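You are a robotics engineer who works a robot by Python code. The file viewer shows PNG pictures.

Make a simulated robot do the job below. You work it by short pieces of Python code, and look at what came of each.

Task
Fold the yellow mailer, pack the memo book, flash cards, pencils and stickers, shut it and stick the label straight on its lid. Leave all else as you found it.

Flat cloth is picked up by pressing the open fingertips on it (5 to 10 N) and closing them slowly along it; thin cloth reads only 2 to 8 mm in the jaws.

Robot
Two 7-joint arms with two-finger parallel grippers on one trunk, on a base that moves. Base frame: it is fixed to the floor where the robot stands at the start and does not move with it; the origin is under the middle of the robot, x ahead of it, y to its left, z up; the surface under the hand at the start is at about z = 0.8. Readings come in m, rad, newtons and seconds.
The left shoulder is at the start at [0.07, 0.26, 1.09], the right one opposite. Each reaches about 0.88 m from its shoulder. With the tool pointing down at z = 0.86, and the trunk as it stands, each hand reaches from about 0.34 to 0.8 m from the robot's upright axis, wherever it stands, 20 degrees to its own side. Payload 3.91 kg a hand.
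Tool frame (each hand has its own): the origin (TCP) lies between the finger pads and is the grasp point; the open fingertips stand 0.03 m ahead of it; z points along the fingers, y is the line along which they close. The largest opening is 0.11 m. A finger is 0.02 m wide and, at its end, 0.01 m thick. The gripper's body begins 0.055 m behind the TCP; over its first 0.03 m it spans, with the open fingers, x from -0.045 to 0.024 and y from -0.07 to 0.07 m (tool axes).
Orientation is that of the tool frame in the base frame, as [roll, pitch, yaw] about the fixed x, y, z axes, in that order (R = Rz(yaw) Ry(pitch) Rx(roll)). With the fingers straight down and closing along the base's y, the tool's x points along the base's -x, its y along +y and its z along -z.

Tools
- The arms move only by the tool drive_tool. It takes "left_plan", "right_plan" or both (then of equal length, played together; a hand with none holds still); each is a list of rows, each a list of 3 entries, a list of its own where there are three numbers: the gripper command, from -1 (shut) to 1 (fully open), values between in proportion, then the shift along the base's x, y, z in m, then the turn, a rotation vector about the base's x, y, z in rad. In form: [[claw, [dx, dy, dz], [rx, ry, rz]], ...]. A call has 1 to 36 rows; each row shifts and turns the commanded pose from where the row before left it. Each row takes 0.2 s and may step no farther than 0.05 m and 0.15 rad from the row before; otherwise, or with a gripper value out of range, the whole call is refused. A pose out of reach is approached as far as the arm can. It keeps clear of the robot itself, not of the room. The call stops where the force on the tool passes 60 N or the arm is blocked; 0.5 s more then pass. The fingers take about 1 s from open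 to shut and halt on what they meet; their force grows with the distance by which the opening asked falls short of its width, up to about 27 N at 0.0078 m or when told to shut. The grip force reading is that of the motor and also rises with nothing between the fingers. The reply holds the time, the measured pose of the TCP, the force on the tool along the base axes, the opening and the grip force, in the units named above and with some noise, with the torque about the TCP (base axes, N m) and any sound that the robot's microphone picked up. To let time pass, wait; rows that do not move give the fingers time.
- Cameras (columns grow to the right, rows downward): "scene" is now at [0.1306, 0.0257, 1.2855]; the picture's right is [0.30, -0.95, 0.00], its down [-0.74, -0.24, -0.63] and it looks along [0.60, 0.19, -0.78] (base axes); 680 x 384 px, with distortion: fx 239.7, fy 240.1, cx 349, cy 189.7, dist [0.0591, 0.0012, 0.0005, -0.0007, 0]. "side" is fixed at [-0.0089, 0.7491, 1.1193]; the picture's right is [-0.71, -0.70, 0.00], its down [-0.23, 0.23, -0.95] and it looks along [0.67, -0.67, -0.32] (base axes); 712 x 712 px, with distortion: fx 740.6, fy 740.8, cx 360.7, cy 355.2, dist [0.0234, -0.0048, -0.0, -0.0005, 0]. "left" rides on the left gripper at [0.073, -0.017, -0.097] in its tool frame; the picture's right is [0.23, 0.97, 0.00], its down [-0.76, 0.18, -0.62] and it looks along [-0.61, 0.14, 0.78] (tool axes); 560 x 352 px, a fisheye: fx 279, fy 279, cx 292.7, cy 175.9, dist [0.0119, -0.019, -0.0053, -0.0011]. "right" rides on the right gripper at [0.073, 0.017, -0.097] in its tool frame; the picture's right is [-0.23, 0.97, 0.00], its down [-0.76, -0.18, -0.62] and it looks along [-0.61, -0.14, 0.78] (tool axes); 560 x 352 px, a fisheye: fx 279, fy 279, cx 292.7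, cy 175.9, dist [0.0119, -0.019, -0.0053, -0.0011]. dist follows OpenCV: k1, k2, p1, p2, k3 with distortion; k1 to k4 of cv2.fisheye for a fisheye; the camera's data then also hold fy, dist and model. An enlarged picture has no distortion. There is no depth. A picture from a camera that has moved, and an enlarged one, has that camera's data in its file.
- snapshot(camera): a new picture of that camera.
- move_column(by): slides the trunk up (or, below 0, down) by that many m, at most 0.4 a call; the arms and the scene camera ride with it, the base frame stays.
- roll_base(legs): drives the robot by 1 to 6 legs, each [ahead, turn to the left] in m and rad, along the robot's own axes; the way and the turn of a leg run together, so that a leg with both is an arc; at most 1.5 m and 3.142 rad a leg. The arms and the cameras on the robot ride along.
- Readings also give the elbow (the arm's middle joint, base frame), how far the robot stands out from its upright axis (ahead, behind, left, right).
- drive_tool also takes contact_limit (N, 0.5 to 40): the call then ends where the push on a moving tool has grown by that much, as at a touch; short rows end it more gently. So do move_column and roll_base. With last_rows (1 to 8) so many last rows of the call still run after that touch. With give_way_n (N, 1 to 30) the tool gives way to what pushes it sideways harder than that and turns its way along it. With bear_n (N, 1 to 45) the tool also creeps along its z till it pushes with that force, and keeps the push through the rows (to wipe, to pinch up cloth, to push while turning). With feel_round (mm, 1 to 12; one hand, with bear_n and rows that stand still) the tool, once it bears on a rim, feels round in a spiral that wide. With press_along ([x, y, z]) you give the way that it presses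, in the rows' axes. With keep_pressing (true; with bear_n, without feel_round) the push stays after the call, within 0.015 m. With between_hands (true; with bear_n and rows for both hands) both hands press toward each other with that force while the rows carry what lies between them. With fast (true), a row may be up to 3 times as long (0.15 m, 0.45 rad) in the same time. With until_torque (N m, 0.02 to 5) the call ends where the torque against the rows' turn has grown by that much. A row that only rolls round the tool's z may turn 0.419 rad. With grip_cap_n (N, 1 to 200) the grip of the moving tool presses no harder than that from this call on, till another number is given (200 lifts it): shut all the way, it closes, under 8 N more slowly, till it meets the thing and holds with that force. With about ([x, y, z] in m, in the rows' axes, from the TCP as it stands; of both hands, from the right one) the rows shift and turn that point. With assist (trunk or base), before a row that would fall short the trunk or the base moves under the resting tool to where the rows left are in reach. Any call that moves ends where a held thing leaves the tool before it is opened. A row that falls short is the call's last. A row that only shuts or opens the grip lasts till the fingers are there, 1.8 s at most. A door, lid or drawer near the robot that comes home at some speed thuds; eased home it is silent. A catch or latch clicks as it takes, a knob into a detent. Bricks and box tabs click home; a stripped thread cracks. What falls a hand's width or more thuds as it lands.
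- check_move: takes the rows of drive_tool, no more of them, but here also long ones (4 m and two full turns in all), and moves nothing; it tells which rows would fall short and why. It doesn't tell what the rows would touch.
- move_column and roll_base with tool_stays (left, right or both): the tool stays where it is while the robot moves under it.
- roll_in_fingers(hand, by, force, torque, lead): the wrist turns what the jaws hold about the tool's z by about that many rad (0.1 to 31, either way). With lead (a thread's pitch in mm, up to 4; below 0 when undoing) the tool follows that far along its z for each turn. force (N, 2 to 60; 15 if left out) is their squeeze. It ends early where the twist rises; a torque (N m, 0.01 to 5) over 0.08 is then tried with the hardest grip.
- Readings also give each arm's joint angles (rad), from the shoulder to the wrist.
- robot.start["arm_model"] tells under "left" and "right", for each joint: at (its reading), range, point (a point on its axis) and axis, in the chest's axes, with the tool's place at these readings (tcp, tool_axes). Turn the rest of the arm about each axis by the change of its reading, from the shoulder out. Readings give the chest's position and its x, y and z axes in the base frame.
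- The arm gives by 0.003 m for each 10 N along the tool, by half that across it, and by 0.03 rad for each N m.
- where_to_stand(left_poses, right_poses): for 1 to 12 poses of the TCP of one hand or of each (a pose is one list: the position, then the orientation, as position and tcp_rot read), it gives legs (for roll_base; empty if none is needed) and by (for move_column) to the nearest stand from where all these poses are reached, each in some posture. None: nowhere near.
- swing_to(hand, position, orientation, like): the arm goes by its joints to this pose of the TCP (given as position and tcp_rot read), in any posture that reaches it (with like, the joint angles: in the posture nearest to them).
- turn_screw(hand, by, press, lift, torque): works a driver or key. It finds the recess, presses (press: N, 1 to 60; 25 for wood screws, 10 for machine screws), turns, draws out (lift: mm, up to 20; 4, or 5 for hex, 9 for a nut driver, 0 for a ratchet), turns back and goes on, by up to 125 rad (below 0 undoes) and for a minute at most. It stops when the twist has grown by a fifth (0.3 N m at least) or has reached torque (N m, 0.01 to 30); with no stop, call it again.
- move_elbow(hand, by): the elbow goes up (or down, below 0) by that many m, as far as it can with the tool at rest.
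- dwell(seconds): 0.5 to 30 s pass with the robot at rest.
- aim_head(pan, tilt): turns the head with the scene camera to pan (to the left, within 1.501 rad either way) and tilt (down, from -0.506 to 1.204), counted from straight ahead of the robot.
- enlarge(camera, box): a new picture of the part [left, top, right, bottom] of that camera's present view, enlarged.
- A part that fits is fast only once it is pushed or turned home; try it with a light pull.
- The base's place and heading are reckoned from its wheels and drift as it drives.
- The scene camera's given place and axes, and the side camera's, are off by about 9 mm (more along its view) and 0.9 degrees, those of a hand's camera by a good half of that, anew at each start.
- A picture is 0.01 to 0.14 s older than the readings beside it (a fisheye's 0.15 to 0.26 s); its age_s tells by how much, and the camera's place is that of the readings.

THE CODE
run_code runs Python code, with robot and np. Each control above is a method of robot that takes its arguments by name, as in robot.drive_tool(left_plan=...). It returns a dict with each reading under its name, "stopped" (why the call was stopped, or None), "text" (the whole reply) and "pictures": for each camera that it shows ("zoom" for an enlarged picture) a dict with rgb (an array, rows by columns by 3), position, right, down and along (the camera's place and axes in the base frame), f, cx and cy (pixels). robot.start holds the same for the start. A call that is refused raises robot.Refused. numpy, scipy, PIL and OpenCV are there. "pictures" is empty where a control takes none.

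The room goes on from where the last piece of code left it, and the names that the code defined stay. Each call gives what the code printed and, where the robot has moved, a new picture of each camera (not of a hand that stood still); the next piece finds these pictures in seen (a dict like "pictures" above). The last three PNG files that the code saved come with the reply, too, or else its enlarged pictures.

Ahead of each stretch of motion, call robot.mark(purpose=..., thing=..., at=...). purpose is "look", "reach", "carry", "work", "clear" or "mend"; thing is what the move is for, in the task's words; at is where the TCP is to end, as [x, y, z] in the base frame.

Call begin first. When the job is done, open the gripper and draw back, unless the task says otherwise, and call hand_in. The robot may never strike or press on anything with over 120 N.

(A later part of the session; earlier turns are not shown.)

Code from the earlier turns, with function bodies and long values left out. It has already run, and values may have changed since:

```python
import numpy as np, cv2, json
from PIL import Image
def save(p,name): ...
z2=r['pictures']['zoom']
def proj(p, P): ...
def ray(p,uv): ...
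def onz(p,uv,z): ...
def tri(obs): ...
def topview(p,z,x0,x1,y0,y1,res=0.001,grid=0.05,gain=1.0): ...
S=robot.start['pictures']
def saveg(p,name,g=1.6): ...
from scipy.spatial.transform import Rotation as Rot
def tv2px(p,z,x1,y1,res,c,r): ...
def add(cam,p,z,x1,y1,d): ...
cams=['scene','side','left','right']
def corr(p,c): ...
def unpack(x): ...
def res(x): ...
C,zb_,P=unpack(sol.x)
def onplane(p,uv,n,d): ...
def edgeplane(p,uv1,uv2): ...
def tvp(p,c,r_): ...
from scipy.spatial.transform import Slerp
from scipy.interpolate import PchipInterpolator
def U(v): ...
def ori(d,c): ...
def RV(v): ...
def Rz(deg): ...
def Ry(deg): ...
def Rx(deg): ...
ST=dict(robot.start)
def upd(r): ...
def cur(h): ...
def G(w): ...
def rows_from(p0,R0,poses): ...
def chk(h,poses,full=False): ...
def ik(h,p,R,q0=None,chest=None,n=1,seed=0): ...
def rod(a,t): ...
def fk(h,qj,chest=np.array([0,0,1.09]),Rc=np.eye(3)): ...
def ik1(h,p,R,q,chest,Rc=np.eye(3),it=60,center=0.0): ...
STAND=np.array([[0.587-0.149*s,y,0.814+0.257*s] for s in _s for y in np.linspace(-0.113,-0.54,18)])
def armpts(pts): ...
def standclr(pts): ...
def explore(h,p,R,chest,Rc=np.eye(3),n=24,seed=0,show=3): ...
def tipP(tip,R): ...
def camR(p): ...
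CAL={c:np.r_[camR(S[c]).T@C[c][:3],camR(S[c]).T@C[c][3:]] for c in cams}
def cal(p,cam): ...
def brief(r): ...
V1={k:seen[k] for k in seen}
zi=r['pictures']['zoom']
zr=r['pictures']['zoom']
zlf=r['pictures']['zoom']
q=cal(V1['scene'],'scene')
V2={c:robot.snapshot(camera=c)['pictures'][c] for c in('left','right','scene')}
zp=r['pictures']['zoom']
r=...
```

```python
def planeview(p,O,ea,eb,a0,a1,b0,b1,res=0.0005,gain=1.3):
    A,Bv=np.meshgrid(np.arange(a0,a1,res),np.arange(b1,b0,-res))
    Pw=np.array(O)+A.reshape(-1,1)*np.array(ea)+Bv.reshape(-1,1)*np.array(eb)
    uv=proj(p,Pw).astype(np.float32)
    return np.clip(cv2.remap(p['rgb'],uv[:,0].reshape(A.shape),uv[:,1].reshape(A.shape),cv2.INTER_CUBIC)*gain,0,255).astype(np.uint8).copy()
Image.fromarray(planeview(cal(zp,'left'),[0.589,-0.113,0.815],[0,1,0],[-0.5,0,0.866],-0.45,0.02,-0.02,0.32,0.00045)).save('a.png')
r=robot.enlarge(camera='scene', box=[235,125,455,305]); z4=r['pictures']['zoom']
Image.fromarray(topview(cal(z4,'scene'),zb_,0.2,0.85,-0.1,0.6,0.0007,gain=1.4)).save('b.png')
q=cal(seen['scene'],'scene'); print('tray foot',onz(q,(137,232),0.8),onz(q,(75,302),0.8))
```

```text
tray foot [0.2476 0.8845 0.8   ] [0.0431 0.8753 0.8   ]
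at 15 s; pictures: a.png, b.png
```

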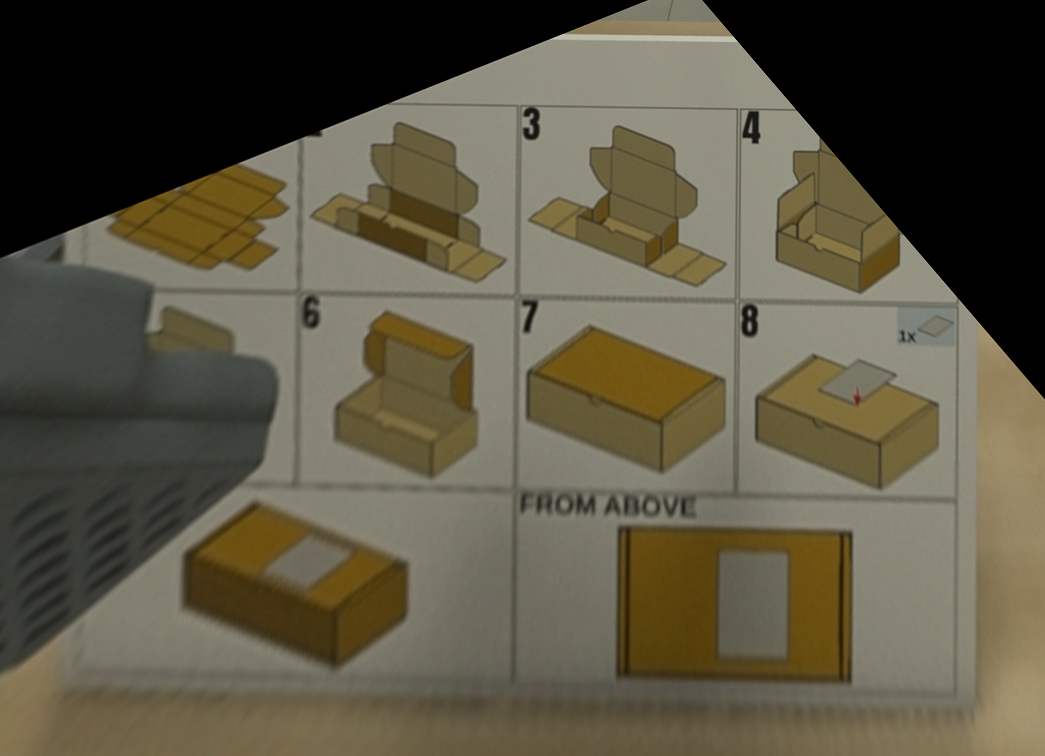

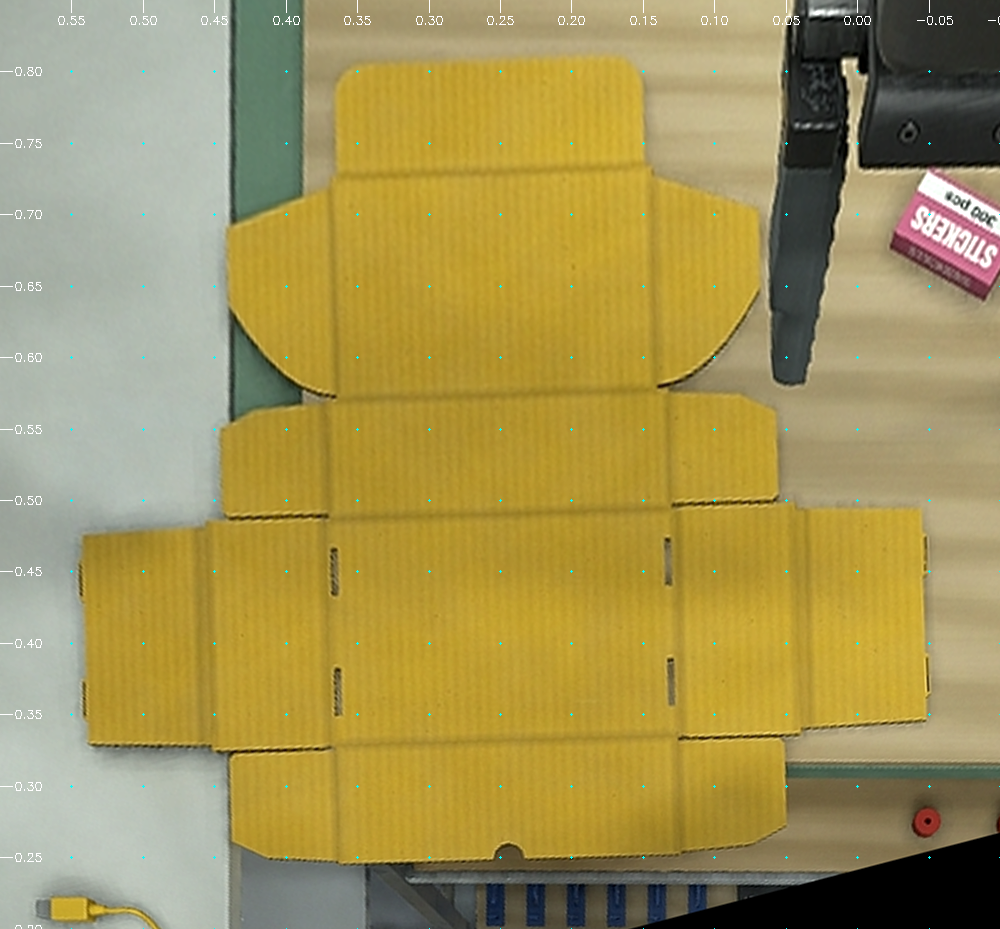

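```python
A_=0.0802; B_=0.1212; HW=0.083; LID=0.154; TK=0.080; EV=0.119; DV=0.112; HO=0.0842; STR=0.008; HI_=0.078
BOX=dict(O=np.array([0.4110,0.2484,0.8112]),R=Rz(1.5))
def W(p,B=None):
    B=B or BOX; return np.array(p,float)@B['R'].T+B['O']
def WR(R,B=None): return (B or BOX)['R']@R
def Binv(p,B=None):
    B=B or BOX; return (np.array(p,float)-B['O'])@B['R']
def hinge(pt,ax,deg):
    T=np.eye(4); R=RV(U(ax)*np.radians(deg)); T[:3,:3]=R; T[:3,3]=np.array(pt)-R@np.array(pt); return T
def ap(T,P): return np.array(P,float)@T[:3,:3].T+T[:3,3]
def P3(l,s=1): return np.array([[a,s*b,0] for a,b in l])
def panels(an):
    g=lambda k: an.get(k,0.0); T={}; Q={}
    T['base']=np.eye(4); Q['base']=P3([(-A_,-B_),(A_,-B_),(A_,B_),(-A_,B_)])
    T['F']=hinge([-A_,0,0],[0,1,0],g('F')); Q['F']=P3([(-A_,-EV),(-A_,EV),(-A_-HW,EV),(-A_-HW,-EV)])
    T['B']=hinge([A_,0,0],[0,-1,0],g('B')); Q['B']=P3([(A_,-EV),(A_+HW,-EV),(A_+HW,EV),(A_,EV)])
    u1=A_+HW; u2=u1+LID
    T['lid']=T['B']@hinge([u1,0,0],[0,-1,0],g('lid')); Q['lid']=P3([(u1,-DV),(u2,-DV),(u2,DV),(u1,DV)])
    T['tk']=T['lid']@hinge([u2,0,0],[0,-1,0],g('tk')); Q['tk']=P3([(u2,-.1075),(u2+.06,-.1075),(u2+.074,-.102),(u2+TK,-.088),(u2+TK,.088),(u2+.074,.102),(u2+.06,.1075),(u2,.1075)])
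    for s,n in((1,'L'),(-1,'R')):
        T['eF'+n]=T['F']@hinge([0,s*EV,0],[s,0,0],g('eF'+n)); Q['eF'+n]=P3([(-A_-.002,EV),(-A_-.002,.189),(-A_-.006,.194),(-A_-.068,.194),(-A_-.079,.168),(-A_-.081,EV)],s)
        T['eB'+n]=T['B']@hinge([0,s*EV,0],[s,0,0],g('eB'+n)); Q['eB'+n]=P3([(A_+.002,EV),(A_+.002,.189),(A_+.006,.194),(A_+.066,.194),(A_+.078,.168),(A_+.080,EV)],s)
        T['d'+n]=T['lid']@hinge([0,s*DV,0],[s,0,0],g('d'+n)); Q['d'+n]=P3([(u1+.003,DV),(u1+.008,.132),(u1+.022,.152),(u1+.045,.172),(u1+.066,.186),(u1+.123,.186),(u1+.148,DV)],s)
        T['o'+n]=hinge([0,s*B_,0],[s,0,0],g('o'+n)); Q['o'+n]=P3([(-A_,B_),(A_,B_),(A_,B_+HO+.004),(-A_,B_+HO+.004)],s)
        T['s'+n]=T['o'+n]@hinge([0,s*(B_+HO),0],[s,0,0],g('s'+n)); 
        v2=B_+HO+STR; Q['s'+n]=P3([(-.076,B_+HO),(.076,B_+HO),(.076,v2),(-.076,v2)],s)
        T['i'+n]=T['s'+n]@hinge([0,s*v2,0],[s,0,0],g('i'+n)); Q['i'+n]=P3([(-.076,v2),(.076,v2),(.0735,v2+HI_),(-.0735,v2+HI_)],s)
    return {k:ap(T[k],Q[k]) for k in Q},T
def overlay(p,an,B=None,gain=1.5,extra=None,only=None):
    im=np.clip(p['rgb']*gain,0,255).astype(np.uint8).copy(); Q,_=panels(an)
    for k,q in Q.items():
        if only and k not in only: continue
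        q=W(q,B); pts=np.vstack([np.linspace(q[i],q[(i+1)%len(q)],6) for i in range(len(q))])
        cv2.polylines(im,[np.round(proj(p,pts)*16).astype(np.int32)],True,(0,80,255),1,cv2.LINE_AA,4)
    if extra is not None:
        for uv in proj(p,extra): cv2.circle(im,(int(round(uv[0]*16)),int(round(uv[1]*16))),24,(255,0,0),-1,cv2.LINE_AA,4)
    return im
def boxpts(x,y,z,s=0.007):
    g=[np.linspace(a,b,max(2,int(np.ceil(abs(b-a)/s))+1)) for a,b in(x,y,z)]
    X=np.stack(np.meshgrid(*g,indexing='ij'),-1); m=np.zeros(X.shape[:3],bool); m[[0,-1]]=1;m[:,[0,-1]]=1;m[:,:,[0,-1]]=1; return X[m]
def grip_parts(h,w):
    o={}
    for s,n in((1,'f+'),(-1,'f-')):
        o[n]=np.vstack([boxpts((-.01,.01),(s*w/2,s*(w/2+.01)),(0.002,.03),.005),boxpts((-.01,.01),(s*w/2,s*(w/2+.017)),(-.045,0.002)),boxpts((-.012,.012),(s*w/2,s*(w/2+.022)),(-.068,-.04))])
    o['body']=boxpts((-.045,.024),(-.07,.07),(-.11,-.055),.01)
    an=np.linspace(0,6.283,20,endpoint=False); o['wrist']=np.array([[.045*np.cos(a),.045*np.sin(a),z] for a in an for z in np.arange(-.24,-.105,.012)])
    sg=-1 if h=='left' else 1; al=U([-.61,-sg*.14,.78]); rt=U([-sg*.23,.97,0]); dn=np.cross(al,rt)
    o['cam']=np.vstack([boxpts((-.018,.018),(-.018,.018),(-.036,0.002),.009)@np.stack([rt,dn,al])+[.073,sg*.017,-.097],np.linspace([.04,sg*.01,-.135],[.085,sg*.02,-.115],6)])
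    return o
def grip_world(h,p,R,w): return {k:v@R.T+p for k,v in grip_parts(h,w).items()}
def polydist(X,q):
    n=U(np.cross(q[1]-q[0],q[2]-q[1])); d=(X-q[0])@n; ins=np.ones(len(X),bool); de=np.full(len(X),9.)
    for i in range(len(q)):
        a,b=q[i],q[(i+1)%len(q)]; e=b-a; ins&=(np.cross(e,X-a)@n)>=0
        t=np.clip((X-a)@e/(e@e),0,1); de=np.minimum(de,np.linalg.norm(X-a-t[:,None]*e,axis=1))
    return np.where(ins,np.abs(d),de)
def clear(h,p,R,w,an,B=None,lim=0.012):
    Q,_=panels(an); gw=grip_world(h,p,R,w); out={}
    for gk,X in gw.items():
        for k,q in Q.items():
            d=polydist(X,W(q,B)).min()
            if d<lim: out[gk+':'+k]=round(float(d)*1000)
        zt=X[:,2].min()-0.800
        if zt<lim+0.008: out[gk+':z']=round(float(zt)*1000)
    return out
from scipy.spatial import cKDTree
def handdist(pl,Rl,wl,pr,Rr,wr):
    a=np.vstack(list(grip_world('left',pl,Rl,wl).values())); b=np.vstack(list(grip_world('right',pr,Rr,wr).values()))
    return float(cKDTree(a).query(b)[0].min())
Image.fromarray(overlay(cal(z4,'scene'),{})).save('a.png')
Image.fromarray(overlay(cal(z2,'side'),{})).save('b.png')
def chest(): return np.array(ST['chest position']),Rot.from_matrix(np.array(ST['chest axes']).T).as_matrix()
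ch,Rc=chest()
for tilt,yaw in[(30,0),(35,0),(35,15),(35,25),(25,15)]:
    R=Rz(yaw)@Ry(-tilt)@ori((0,0,-1),(-1,0,0)); tip=W([-0.048,-0.025,0]); p=tipP(tip,R)+[0,0,0.01*np.sin(np.radians(tilt))]
    o=explore('right',p,R,ch,Rc,n=16)
    print(tilt,yaw,R[:,2],clear('right',p,R,.11,dict(B=130)))
    for a in o[:1]+o[len(o)//2:len(o)//2+1]+o[-1:]: print('    m %.2f'%a[0],a[1].round(2),a[2][3].round(2),'stand %.2f'%standclr(a[2]))
```

```text
30 0 [ 0.5    0.    -0.866] {'f+:base': 0, 'f+:z': 11, 'f-:base': 0, 'f-:z': 11, 'wrist:tk': 9}
    m 0.29 [ 0.51 -0.11 -1.48  1.41  0.53 -1.52  0.96] [ 0.18 -0.07  1.01] stand 0.27
    m 0.00 [ 0.21 -0.4  -1.07  1.23  1.32 -1.09 -0.21] [0.08 0.03 1.01] stand 0.39
    m 0.00 [ 0.21 -0.4  -1.06  1.23  1.32 -1.08 -0.22] [0.08 0.03 1.01] stand 0.39
35 0 [ 0.5736  0.     -0.8192] {'f+:base': 0, 'f+:z': 11, 'f-:base': 0, 'f-:z': 11}
    m 0.30 [ 0.65 -0.1  -1.46  1.41 -0.58 -1.52  2.05] [ 0.22 -0.08  1.04] stand 0.22
    m 0.01 [ 0.16 -0.39 -1.07  1.25  1.29 -0.96 -0.19] [0.06 0.02 1.  ] stand 0.39
    m 0.00 [ 0.15 -0.4  -1.05  1.26  1.28 -0.94 -0.21] [0.06 0.03 1.01] stand 0.39
35 15 [ 0.554   0.1485 -0.8192] {'f+:base': 0, 'f+:F': 8, 'f+:z': 11, 'f-:base': 0, 'f-:z': 11}
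    m 0.41 [ 0.58  0.01 -1.5   1.54  0.05 -1.39  1.25] [ 0.2  -0.12  1.02] stand 0.24
    m 0.25 [ 0.29 -0.15 -1.29  1.45  0.97 -1.21  0.09] [ 0.11 -0.06  0.98] stand 0.34
    m 0.00 [ 0.01 -0.4  -0.82  1.44  1.01 -0.89 -0.52] [0.01 0.02 1.  ] stand 0.37
35 25 [ 0.5198  0.2424 -0.8192] {'f+:base': 0, 'f+:F': 0, 'f+:z': 11, 'f-:base': 0, 'f-:z': 11}
    m 0.46 [ 0.57  0.06 -1.43  1.58 -0.15 -1.28  1.24] [ 0.2  -0.14  1.02] stand 0.23
    m 0.37 [ 0.31 -0.03 -1.24  1.56  0.53 -1.23  0.33] [ 0.12 -0.1   0.98] stand 0.32
    m 0.00 [-0.05 -0.4  -0.7   1.52  0.82 -0.93 -0.66] [-0.    0.02  1.  ] stand 0.35
25 15 [ 0.4082  0.1094 -0.9063] {'f+:base': 0, 'f+:F': 8, 'f+:z': 11, 'f-:base': 0, 'f-:z': 11, 'body:lid': 3, 'wrist:lid': 7, 'wrist:tk': 0}
    m 0.33 [ 0.44 -0.07 -1.14  1.49 -0.25 -1.46  1.17] [ 0.16 -0.09  1.  ] stand 0.27
    m 0.28 [ 0.82 -0.13 -1.46  1.34 -1.18 -1.15  2.42] [ 0.27 -0.07  1.09] stand 0.18
    m 0.00 [ 0.16 -0.4  -0.89  1.34  1.18 -1.15 -0.53] [0.06 0.02 1.01] stand 0.36
at 15 s; pictures: a.png, b.png
```

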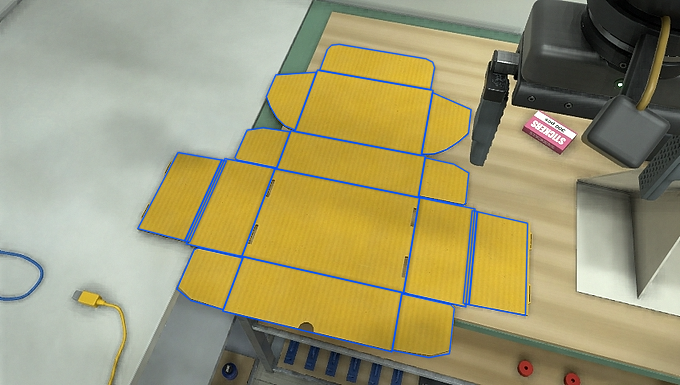

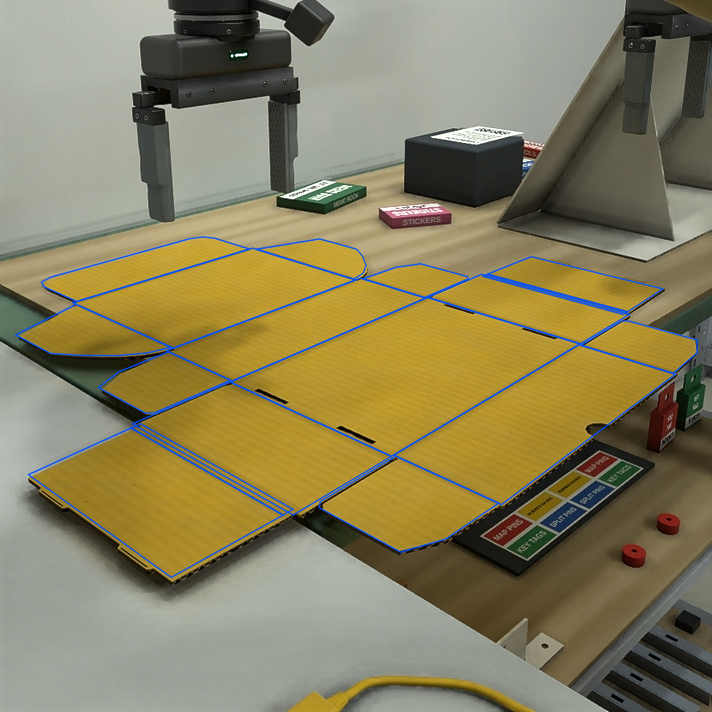

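```python
DOWN=ori((0,0,-1),(-1,0,0))
def eul(R): return [float(a) for a in Rot.from_matrix(R).as_euler('xyz')]
RH=WR(Rz(8)@Ry(-35)@DOWN); tipH=W([-0.046,-0.025,0]); pH=tipP(tipH,RH)+[0,0,0.01*np.sin(np.radians(35))]
ch,Rc=chest()
e,qH,pts=ik1('right',pH+[0,0,0.05],RH,[0.75,-0.03,-1.55,1.5,-0.75,-1.3,2.1],ch,Rc); print(e,qH,pts[3])
q0=np.array(ST['right_joint angles'])
for s in np.linspace(0,1,11):
    t,Rt,pts,_=fk('right',q0+(qH-q0)*s,ch,Rc); X=np.vstack(list(grip_world('right',t,Rt,.11).values()))
    print('%.1f'%s,t.round(3),'elbow',pts[3].round(2),'stand %.2f'%standclr(pts),'hand-stand %.2f'%cKDTree(STAND).query(X)[0].min(),'hands %.2f'%handdist(*cur('left'),.11,t,Rt,.11))
```

```text
2.1689268867139197e-05 [ 0.6111 -0.09   -1.2311  1.5623 -0.9923 -1.5662  2.1009] [ 0.2164 -0.0811  1.0364]
0.0 [0.299 0.036 1.241] elbow [ 0.33 -0.21  1.51] stand 0.37 hand-stand 0.21 hands 0.28
0.1 [0.318 0.085 1.209] elbow [ 0.35 -0.19  1.46] stand 0.35 hand-stand 0.22 hands 0.24
0.2 [0.335 0.131 1.179] elbow [ 0.37 -0.18  1.41] stand 0.33 hand-stand 0.25 hands 0.20
0.3 [0.351 0.173 1.151] elbow [ 0.37 -0.17  1.36] stand 0.29 hand-stand 0.25 hands 0.17
0.4 [0.365 0.208 1.123] elbow [ 0.37 -0.15  1.3 ] stand 0.24 hand-stand 0.23 hands 0.15
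0.5 [0.378 0.234 1.093] elbow [ 0.36 -0.14  1.25] stand 0.19 hand-stand 0.25 hands 0.13
0.6 [0.388 0.25  1.059] elbow [ 0.35 -0.13  1.2 ] stand 0.16 hand-stand 0.24 hands 0.11
0.7 [0.393 0.256 1.021] elbow [ 0.32 -0.12  1.15] stand 0.14 hand-stand 0.22 hands 0.13
0.8 [0.39  0.252 0.979] elbow [ 0.29 -0.1   1.11] stand 0.15 hand-stand 0.25 hands 0.17
0.9 [0.376 0.239 0.935] elbow [ 0.26 -0.09  1.07] stand 0.18 hand-stand 0.28 hands 0.22
1.0 [0.349 0.219 0.892] elbow [ 0.22 -0.08  1.04] stand 0.22 hand-stand 0.29 hands 0.24
at 15 s; pictures: none, as the robot has not moved
```

```python
robot.mark(purpose='reach',thing='yellow mailer',at=[float(a) for a in pH])
e,qH,pts=ik1('right',pH+[0,0,0.035],RH,[0.62,-0.06,-1.4,1.5,-0.6,-1.45,1.9],ch,Rc); print(e,qH,pts[3])
r=upd(robot.swing_to(hand='right',position=[float(a) for a in pH+[0,0,0.035]],orientation=eul(RH),like=[float(a) for a in qH])); brief(r)
print(pH+[0,0,0.035],eul(RH))
```

```text
3.306732047305804e-05 [ 0.6251 -0.0443 -1.3483  1.5693 -0.6432 -1.5238  1.8699] [ 0.2194 -0.0972  1.0355]
stopped: None
left [0.4595 0.442  1.2106] rot [-3.14   0.    -3.125] F [-0.5, -0.5, -0.6] T [0.02, -0.03, -0.02] open 0.11 gf 0.2
    q [2.086, 0.653, -1.974, 1.648, -1.466, 0.394, 2.503] elbow [0.2638, 0.5843, 1.4817]
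right [0.3489 0.2194 0.8759] rot [-3.137  0.609 -2.974] F [-0.2, 0.9, 0.1] T [0.01, -0.01, -0.05] open 0.1096 gf 0.1
    q [0.625, -0.045, -1.347, 1.567, -0.635, -1.525, 1.861] elbow [0.2178, -0.0995, 1.0354]
t 20.2 base [-0.0819, 0.1102, 0.011] chest [-0.0795, 0.1113, 1.3366]
[0.3487 0.2194 0.8765] [3.1415926535897927, 0.6108652381980151, -2.975786374650332]
at 20 s; pictures: scene, right, side
```

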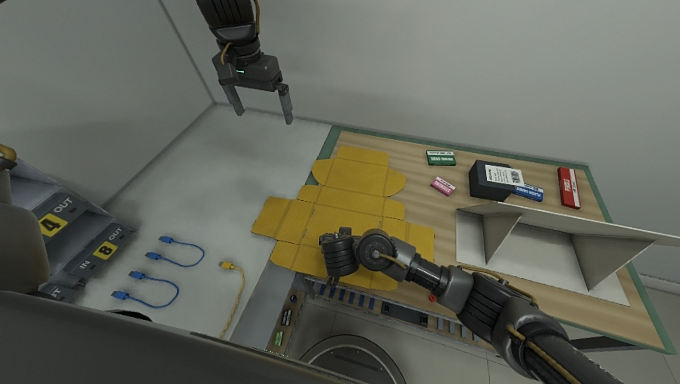

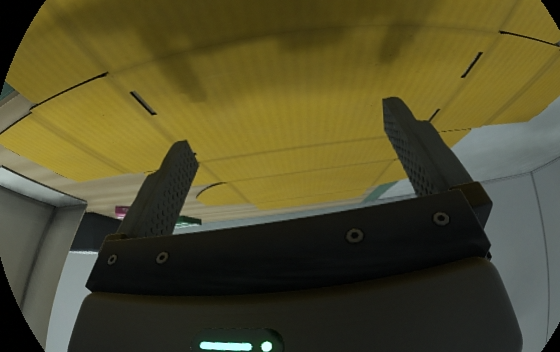

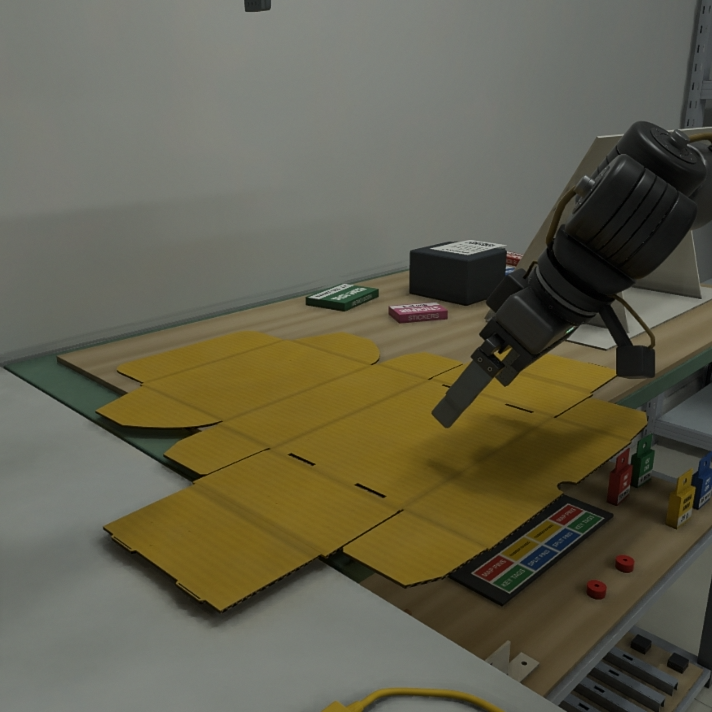

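```python
robot.mark(purpose='work',thing='yellow mailer',at=[float(a) for a in pH])
r=upd(robot.drive_tool(right_plan=[[1,[0,0,-0.005],[0,0,0]]]*5+[[1,[0,0,-0.002],[0,0,0]]]*10,contact_limit=3)); brief(r)
p,R=cur('right'); print('lowest tip z',min(v[:,2].min() for v in grip_world('right',p,R,.11).values()))
r=upd(robot.drive_tool(right_plan=[[1,[0,0,0],[0,0,0]]]*5,bear_n=20,press_along=[0,0,-1],keep_pressing=True)); print(r['text'])
p,R=cur('right'); print('lowest tip z',min(v[:,2].min() for v in grip_world('right',p,R,.11).values()))
```

```text
stopped: stopped in row 12 (right hand): the force on the tool changed by as much as was asked; the commanded pose now lies on the row's line, as far along as the tool got
left [0.4593 0.4423 1.2105] rot [-3.14   0.    -3.125] F [-0.4, -0.5, 0.9] T [0.0, 0.01, 0.0] open 0.11 gf 0.1
    q [2.084, 0.653, -1.974, 1.648, -1.466, 0.394, 2.503] elbow [0.2638, 0.5843, 1.4817]
right [0.3499 0.2202 0.8415] rot [-3.139  0.61  -2.972] F [0.6, 0.0, 1.3] T [0.06, -0.02, -0.02] open 0.1096 gf 0.0
    q [0.689, -0.049, -1.503, 1.471, -0.586, -1.414, 1.963] elbow [0.2336, -0.0961, 1.0479]
t 23.2 base [-0.0819, 0.1102, 0.011] chest [-0.0797, 0.1115, 1.3368]
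lowest tip z 0.8110438385422004
clock: 24.3
left_position: [0.4591, 0.4413, 1.2112]
left_tcp_rot: [-3.14, 0.002, -3.125]
left_ft_force: [-0.1, -0.1, 0.2]
left_mean force: [0.18, -0.15, 0.14]
left_ft_torque: [0.02, -0.02, 0.01]
left_opening: 0.11
left_gripper_force: 0.1
left_joint angles: [2.084, 0.654, -1.976, 1.648, -1.464, 0.394, 2.503]
left_elbow: [0.2638, 0.5843, 1.4817]
right_position: [0.3494, 0.2203, 0.841]
right_tcp_rot: [-3.141, 0.621, -2.973]
right_ft_force: [1.2, -2.9, 19.3]
right_mean force: [0.41, -1.5, 15.68]
right_still pressing with: 20
right_ft_torque: [0.02, -0.2, 0.0]
right_opening: 0.1097
right_gripper_force: 0.1
right_joint angles: [0.702, -0.049, -1.529, 1.468, -0.565, -1.407, 1.972]
right_elbow: [0.2392, -0.0942, 1.0491]
right joints allow a turn about the tool's z of: [2.443, -6.283]
trunk travel left (down, up): [-0.848, 0.092]
robot x, y, heading: [-0.0819, 0.1102, 0.011]
stands out: [0.597, 0.284, 0.547, 0.323]
chest position: [-0.0824, 0.1112, 1.3374]
chest axes: [[0.9999, 0.0159, 0.0013], [-0.0159, 0.9999, 0.0005], [-0.0013, -0.0005, 1.0]]
head pan, tilt: [0.25, 0.93]
lowest tip z 0.8107512761428578
at 24 s; pictures: scene, right, side
```

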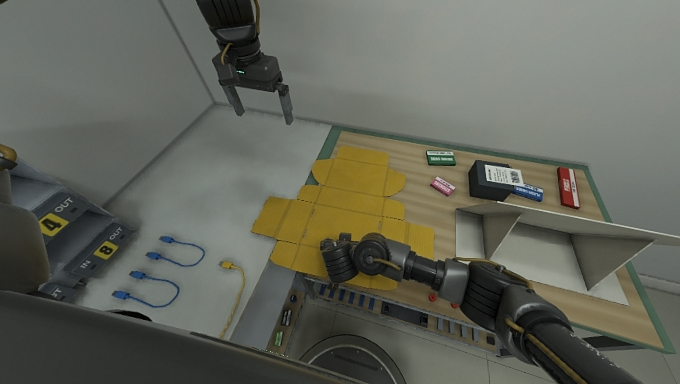

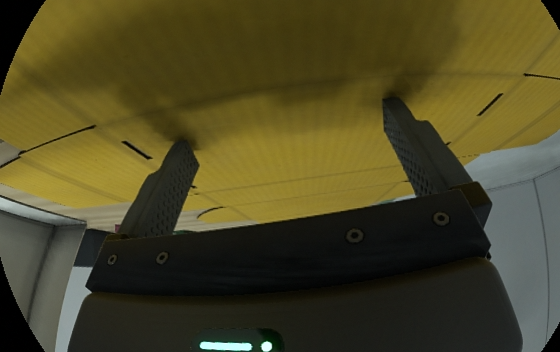

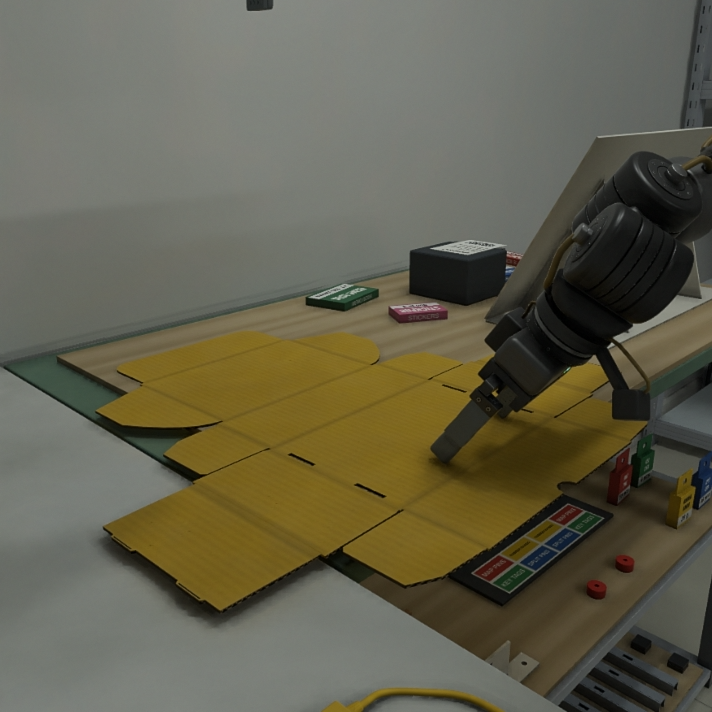

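```python
def forkR(th,a,gam,B=None):
    # tool axes for a fork on the left lid wing; th lid angle, a wing angle
    Rl=Ry(-th); rho=Rl@np.array([0,np.cos(np.radians(a)),np.sin(np.radians(a))]); rh=Rl@np.array([1.,0,0])
    g=np.radians(gam); d=-np.cos(g)*rho+np.sin(g)*rh
    return WR(ori(d,-rh),B)
def place(R,loc,pt): return np.array(pt,float)-R@np.array(loc,float)
def smooth(keys,n,ease=True):
    # keys: list of (p,R,w); evenly timed by distance, smooth
    Ps=np.array([k[0] for k in keys],float); Rs=Rot.from_matrix([k[1] for k in keys]); ws=np.array([k[2] for k in keys],float)
    dl=np.linalg.norm(np.diff(Ps,axis=0),axis=1); da=np.array([(Rs[i+1]*Rs[i].inv()).magnitude() for i in range(len(keys)-1)])
    s=np.r_[0,np.cumsum(np.maximum(np.hypot(dl,da*0.3),1e-4))]; s/=s[-1]
    t=np.linspace(0,1,n+1)[1:]
    if ease: t=0.45*t+0.55*(0.5-0.5*np.cos(np.pi*t))
    t=np.clip(t,0,1)
    pp=PchipInterpolator(s,Ps)(t); rr=Slerp(s,Rs)(t).as_matrix(); ww=np.interp(t,s,ws)
    return [(pp[i],rr[i],ww[i]) for i in range(n)]
def plan_rows(h,poses):
    p0,R0=cur(h); rows=rows_from(p0,R0,[(p,R,G(w)) for p,R,w in poses])
    return rows
def maxstep(rows): return max(np.linalg.norm(r[1]) for r in rows),max(np.linalg.norm(r[2]) for r in rows)
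def simpath(h,poses,q=None,every=4):
    ch,Rc=chest(); q=np.array(ST[h+'_joint angles']) if q is None else q
    for i,(p,R,w) in enumerate(poses):
        e,q,pts=ik1(h,p,R,q,ch,Rc,it=25,center=0.01)
        if i%every==every-1 or i==len(poses)-1 or e>5e-3: print(i,'e %.3f'%e,q.round(2),'elb',pts[3].round(2),'wr',pts[5].round(2),'stand %.2f'%standclr(pts) if h=='right' else '')
    return q
w0=0.035; UG=A_+0.176
Rd0=forkR(0,72,30); cornerL=lambda w:[0.01,w/2,0.03]
pd0=place(Rd0,cornerL(w0),W([UG-0.003,0.186+0.009,-0.0080]))
print(pd0,clear('left',pd0,Rd0,w0,{}))
pl,Rl=cur('left')
path=smooth([(pl,Rl,.11),(pd0+[-0.02,0.015,0.10],Rd0,.045),(pd0+[0,0.002,0.012],Rd0,w0)],18)
rows=plan_rows('left',path); print(maxstep(rows)); q=simpath('left',path)
def gripD(th,a,gam,rho=0.055,r=0.176,B=None):
    _,T=panels(dict(B=th,dL=a)); return W(ap(T['dL'],[A_+r,DV+rho,-0.0015]),B),forkR(th,a,gam,B)
path2=[]
for th,a,gam in[(8,25,30),(20,15,28),(35,8,25),(50,3,20),(70,0,14),(90,0,8),(110,0,3),(130,0,0)]:
    p,R=gripD(th,a,gam); path2.append((p,R,.003)); print(th,clear('left',p,R,.003,dict(B=th,dL=a)),'hands %.3f'%handdist(p,R,.003,*cur('right'),.11))
simpath('left',path2,q,1)
print(chk('left',[(p,R,0) for p,R,w in path[5::6]+path2]))
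```

```text
[0.6529 0.4427 0.8381] {'f+:dL': 11, 'f+:z': 0, 'f-:dL': 3, 'f-:z': 14}
(np.float64(0.03003404744363203), np.float64(0.05504493641188771))
3 e 0.000 [ 1.99  0.66 -2.02  1.54 -1.28  0.29  2.46] elb [0.27 0.59 1.45] wr [0.49 0.46 1.35] 
7 e 0.000 [ 1.74  0.69 -1.95  1.38 -1.01  0.12  2.35] elb [0.29 0.6  1.38] wr [0.52 0.48 1.26] 
11 e 0.000 [ 1.43  0.67 -1.83  1.15 -0.67  0.02  2.18] elb [0.29 0.59 1.29] wr [0.53 0.5  1.14] 
15 e 0.000 [ 1.2   0.51 -1.76  0.77 -0.49  0.13  2.02] elb [0.3  0.53 1.21] wr [0.55 0.5  1.04] 
17 e 0.000 [ 1.14  0.39 -1.75  0.54 -0.46  0.22  1.96] elb [0.31 0.49 1.18] wr [0.56 0.49 1.01] 
8 {'f+:dL': 3, 'f-:dL': 0, 'body:z': 3} hands 0.214
20 {'f+:dL': 3, 'f-:dL': 0, 'body:z': 13} hands 0.218
35 {'f+:dL': 3, 'f-:dL': 0} hands 0.222
50 {'f+:dL': 3, 'f-:dL': 0} hands 0.231
70 {'f+:dL': 3, 'f-:dL': 0} hands 0.222
90 {'f+:dL': 3, 'f-:dL': 0} hands 0.180
110 {'f+:dL': 3, 'f-:dL': 0} hands 0.134
130 {'f+:dL': 3, 'f-:dL': 0} hands 0.101
0 e 0.183 [ 0.91  0.44 -1.46  0.43  0.    0.89  2.24] elb [0.26 0.51 1.12] wr [0.51 0.55 0.94] 
1 e 0.212 [ 0.91  0.28 -1.29  0.03 -0.    1.32  2.07] elb [0.28 0.45 1.12] wr [0.51 0.56 0.93] 
2 e 0.239 [ 0.83  0.47 -1.18  0.43 -0.    1.31  1.88] elb [0.25 0.52 1.11] wr [0.5  0.57 0.94] 
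3 e 0.213 [ 0.92  0.31 -1.23  0.03 -0.    1.74  1.69] elb [0.28 0.47 1.12] wr [0.51 0.58 0.94] 
4 e 0.118 [ 0.88  0.51 -1.3   0.43 -0.    1.69  1.36] elb [0.25 0.53 1.13] wr [0.51 0.59 0.95] 
5 e 0.000 [ 0.85  0.64 -1.41  0.68  0.19  1.61  1.15] elb [0.23 0.58 1.13] wr [0.48 0.61 0.96] 
6 e 0.000 [ 0.85  0.83 -1.65  1.04  0.46  1.39  0.9 ] elb [0.19 0.64 1.15] wr [0.43 0.61 0.97] 
7 e 0.000 [ 0.86  0.9  -1.88  1.17  0.67  1.24  0.57] elb [0.17 0.65 1.16] wr [0.37 0.6  0.95] 
left hand would fall short: row 4, 5, 6, 7, 8, 9 (row 4: the arm is stretched; short by 0.015 m and 0.454 rad; another posture of the arm reaches the last pose; with assist the robot looks for a place from which the rows are in reach)
at 24 s; pictures: scene, side
```

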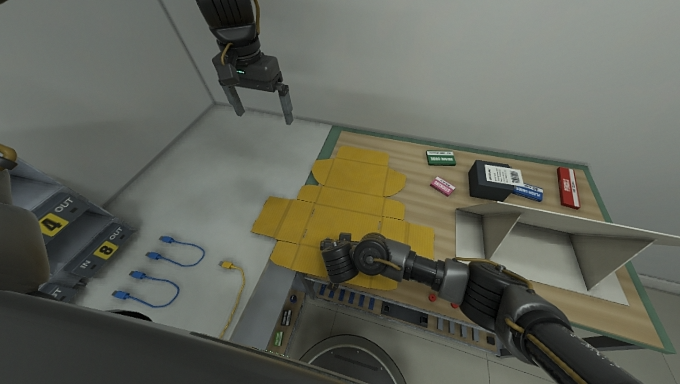

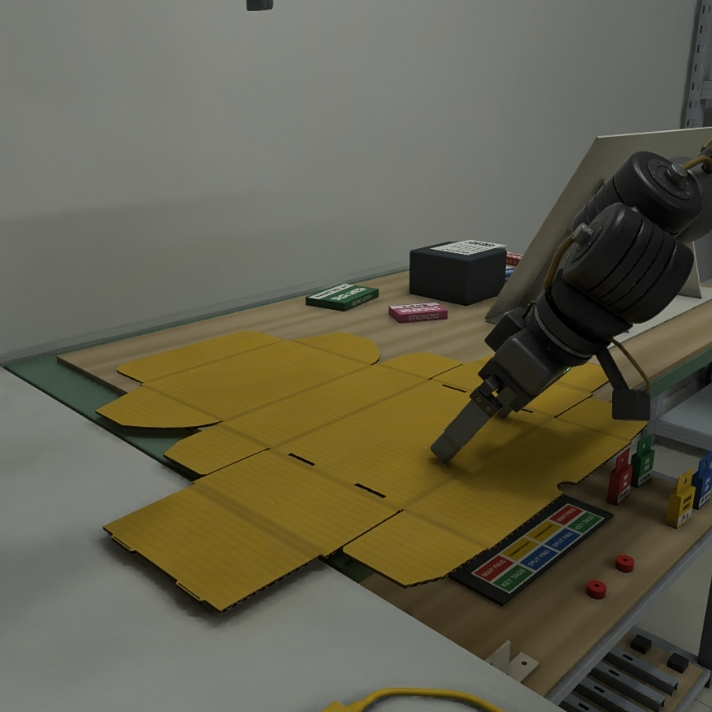

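```python
robot.mark(purpose='reach',thing='yellow mailer lid',at=[float(a) for a in pd0])
r=upd(robot.move_column(by=-0.11,tool_stays='right')); brief(r); print(r.get('right_still pressing with'))
w0=0.045
pd0=place(Rd0,cornerL(w0),W([UG-0.003,0.186+0.009,-0.0080]))
pl,Rl=cur('left')
path=smooth([(pl,Rl,.11),(pd0+[-0.02,0.015,0.10],Rd0,.05),(pd0+[0,0.0,0.010],Rd0,w0)],14)
q=simpath('left',path,every=7); simpath('left',path2,q,1)
print(chk('left',[(p,R,0) for p,R,w in path[6::7]+path2]))
```

```text
stopped: None
left [0.4586 0.4418 1.1014] rot [-3.14   0.002 -3.125] F [0.0, -0.5, -0.2] T [0.01, -0.03, 0.02] open 0.11 gf 0.0
    q [2.086, 0.653, -1.977, 1.646, -1.464, 0.396, 2.503] elbow [0.2653, 0.5829, 1.3764]
right [0.3473 0.2211 0.8415] rot [-3.141  0.622 -2.969] F [2.1, -0.9, 18.3] T [-0.01, -0.26, 0.12] open 0.1098 gf 0.1
    q [0.492, -0.119, -1.054, 1.735, -0.759, -1.745, 1.665] elbow [0.1834, -0.0748, 0.91]
t 26.7 base [-0.0819, 0.1102, 0.011] chest [-0.0814, 0.1106, 1.227]
20
6 e 0.000 [ 1.8   0.69 -1.93  1.34 -1.01  0.15  2.35] elb [0.29 0.59 1.29] wr [0.53 0.49 1.19] 
13 e 0.000 [ 1.35  0.59 -1.76  1.   -0.61  0.04  2.11] elb [0.3  0.56 1.15] wr [0.56 0.49 1.01] 
0 e 0.000 [ 1.05  0.54 -1.42  0.59 -0.19  0.83  2.21] elb [0.28 0.54 1.06] wr [0.55 0.56 0.91] 
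1 e 0.000 [ 0.98  0.49 -1.3   0.45 -0.06  1.11  2.15] elb [0.28 0.53 1.04] wr [0.54 0.58 0.89] 
2 e 0.000 [ 0.97  0.46 -1.21  0.37  0.04  1.36  2.04] elb [0.28 0.52 1.04] wr [0.54 0.59 0.89] 
3 e 0.000 [ 0.97  0.49 -1.2   0.41  0.11  1.53  1.92] elb [0.27 0.53 1.04] wr [0.55 0.6  0.9 ] 
4 e 0.000 [ 0.94  0.66 -1.28  0.75  0.31  1.51  1.78] elb [0.24 0.58 1.05] wr [0.53 0.6  0.93] 
5 e 0.000 [ 1.    0.86 -1.54  1.1   0.54  1.37  1.55] elb [0.21 0.64 1.08] wr [0.48 0.61 0.96] 
6 e 0.000 [ 1.18  1.   -1.96  1.37  0.7   1.19  1.16] elb [0.19 0.68 1.13] wr [0.43 0.61 0.97] 
7 e 0.000 [ 1.29  1.05 -2.27  1.53  0.75  1.07  0.66] elb [0.17 0.69 1.15] wr [0.37 0.6  0.95] 
every row is in reach
at 27 s; pictures: scene, left, side
```

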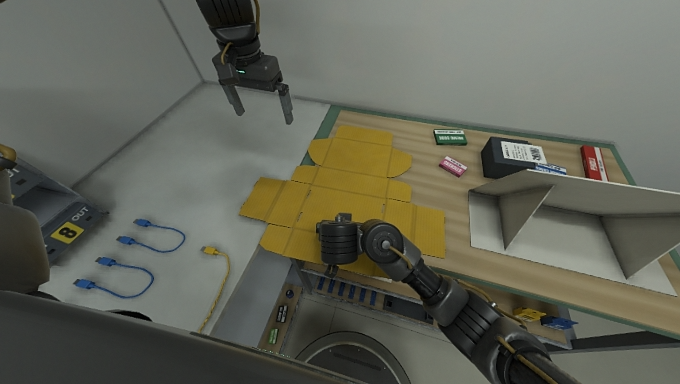

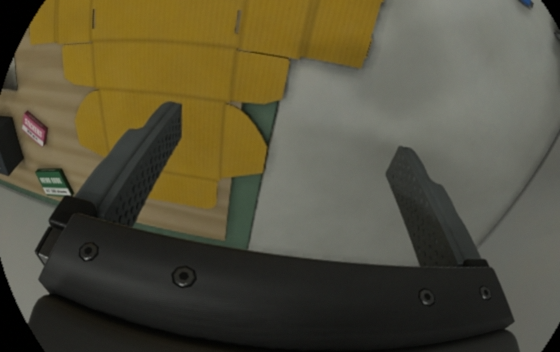

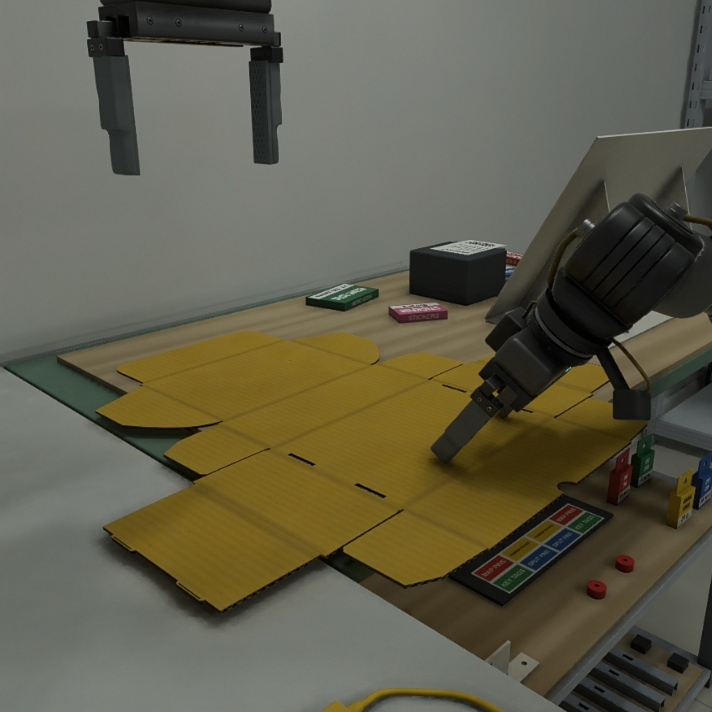

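```python
def go(h,poses,**kw):
    rows=plan_rows(h,poses); ms=maxstep(rows); assert ms[0]<=0.05 and ms[1]<=0.15,ms
    r=upd(robot.drive_tool(**{h+'_plan':rows},**kw)); 
    print('stopped:',r['stopped']); p,R=cur(h)
    print(h,p.round(4),'err mm',((p-poses[-1][0])*1000).round(1),'rot err',np.degrees(Rot.from_matrix(R@poses[-1][1].T).as_rotvec()).round(1),'open',r[h+'_opening'],'gf',r[h+'_gripper_force'])
    for k in('left','right'): print('  ',k,'F',r[k+'_ft_force'],r.get(k+'_mean force',''),'T',r[k+'_ft_torque'],'q',r[k+'_joint angles'],'elb',r[k+'_elbow'],r.get(k+'_still pressing with',''))
    ex=[l for l in r['text'].split('\n') if not any(l.startswith(s) for s in('clock','left','right','trunk','robot x','stands','chest','head','stopped'))]
    if ex: print(ex)
    return r
def zoomat(cam,pt,half,name=None,an=None,B=None,extra=None,g=1.5):
    p=robot.snapshot(camera=cam)['pictures'][cam]; uv=proj(cal(p,cam),[pt])[0]; Hh,Ww=p['rgb'].shape[:2]
    hx=half; hy=half*(Hh/Ww if cam=='scene' else 1)
    cx=float(np.clip(uv[0],hx,Ww-hx)); cy=float(np.clip(uv[1],hy,Hh-hy))
    z=cal(robot.enlarge(camera=cam,box=[int(cx-hx),int(cy-hy),int(cx+hx),int(cy+hy)])['pictures']['zoom'],cam)
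    if name:
        if an is not None: Image.fromarray(overlay(z,an,B,g,extra)).save(name)
        else: saveg(z,name,g)
    return z
robot.mark(purpose='reach',thing='yellow mailer lid',at=[float(a) for a in pd0])
pl,Rl=cur('left')
path=smooth([(pl,Rl,.11),(pd0+[-0.015,0.012,0.08],Rd0,.05),(pd0+[0,0.0,0.004],Rd0,w0)],14)
r=go('left',path)
def tipcorners(h,w=None):
    p,R=cur(h); w=ST[h+'_opening'] if w is None else w
    return np.array([[x,s*(w/2+t),0.03] for s in(1,-1) for x in(.01,-.01) for t in(0,.01)])@R.T+p
edge=W([UG,0.186,0])
za=zoomat('side',edge,60,'a.png',{},extra=tipcorners('left')); zb=zoomat('left',edge,60,'b.png',{},extra=tipcorners('left'))
```

```text
stopped: None
left [0.6541 0.4384 0.8451] err mm [1.1 0.4 1.5] rot err [ 0.1  0.1 -0.3] open 0.0448 gf 0.1
   left F [0.4, -0.1, 0.4]  T [-0.01, 0.0, -0.02] q [1.443, 0.555, -2.04, 1.012, -0.447, 0.122, 2.285] elb [0.3166, 0.556, 1.1709] 
   right F [2.3, -0.4, 17.9]  T [0.01, -0.25, 0.08] q [0.494, -0.117, -1.056, 1.735, -0.759, -1.745, 1.667] elb [0.1834, -0.0748, 0.91] 20
at 31 s; pictures: scene, left, side, a.png, b.png
```

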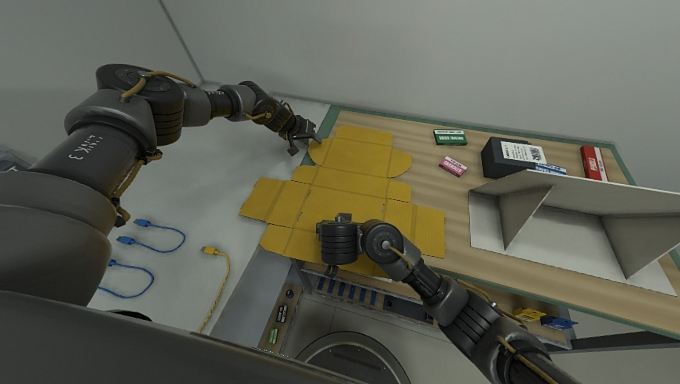

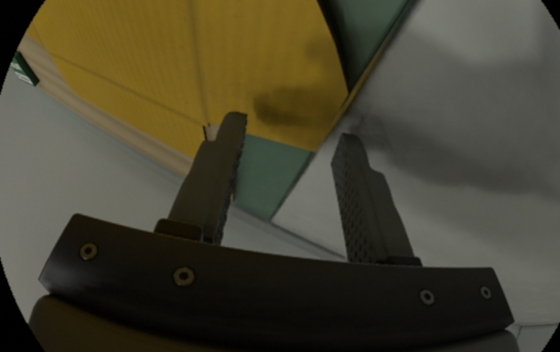

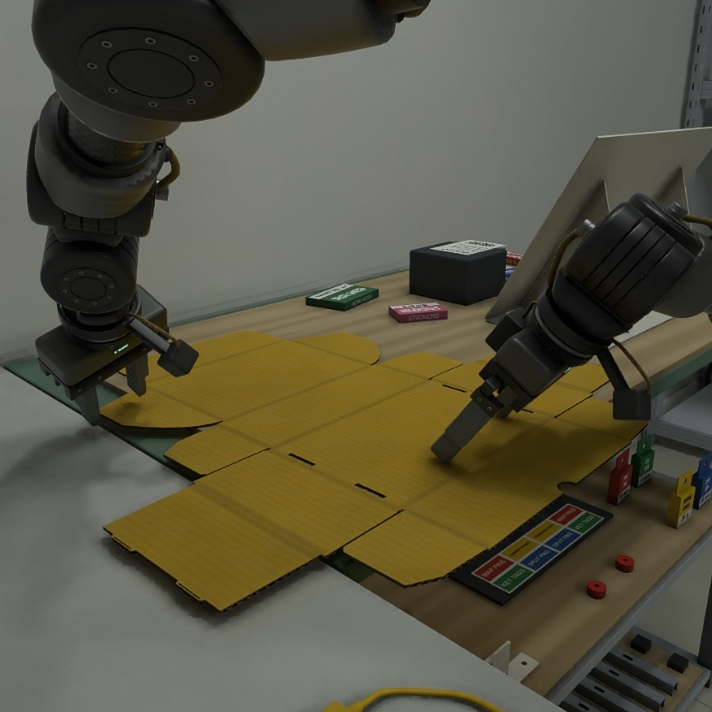

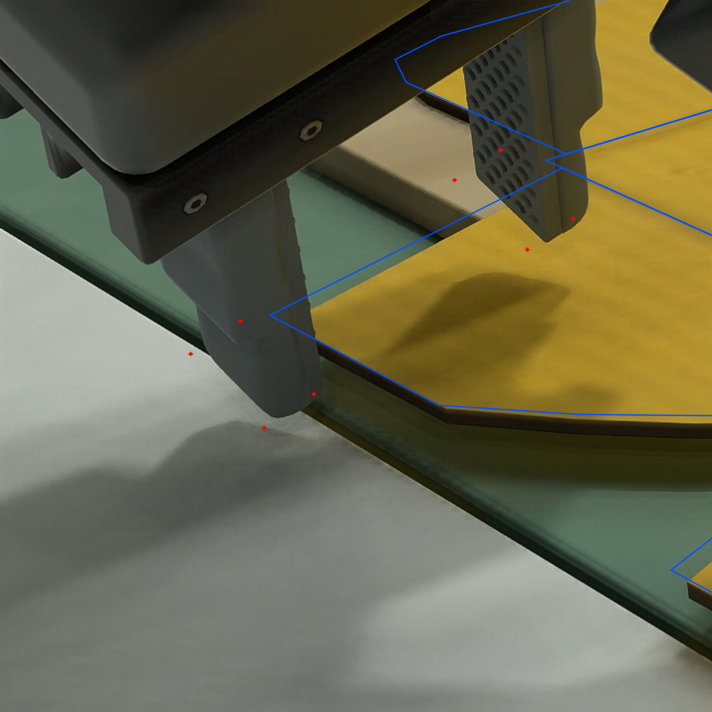

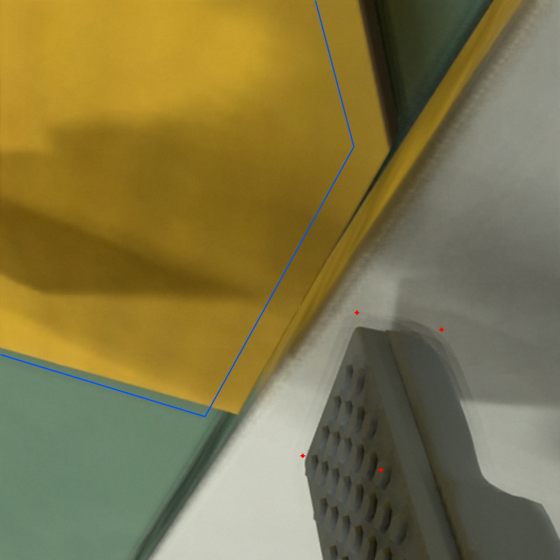

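```python
for uv,m in(((390,150),(A_+HW+.066,.186)),((238,413),(A_+HW+.123,.186))):
    print(Binv(onz(zb,uv,0.8102)),m)
pr=cal(robot.snapshot(camera='right')['pictures']['right'],'right'); pl_=cal(robot.snapshot(camera='left')['pictures']['left'],'left')
Image.fromarray(cv2.resize(overlay(pr,{},extra=tipcorners('right')),None,fx=2,fy=2,interpolation=cv2.INTER_CUBIC)).save('a.png')
Image.fromarray(cv2.resize(overlay(pl_,{},extra=tipcorners('left')),None,fx=2,fy=2,interpolation=cv2.INTER_CUBIC)).save('b.png')
zc=zoomat('side',tipcorners('right')[0],60,'c.png',{},extra=tipcorners('right'))
```

```text
[ 0.2286  0.1891 -0.001 ] (0.22920000000000001, 0.186)
[ 0.2832  0.1898 -0.001 ] (0.2862, 0.186)
at 31 s; pictures: a.png, b.png, c.png
```

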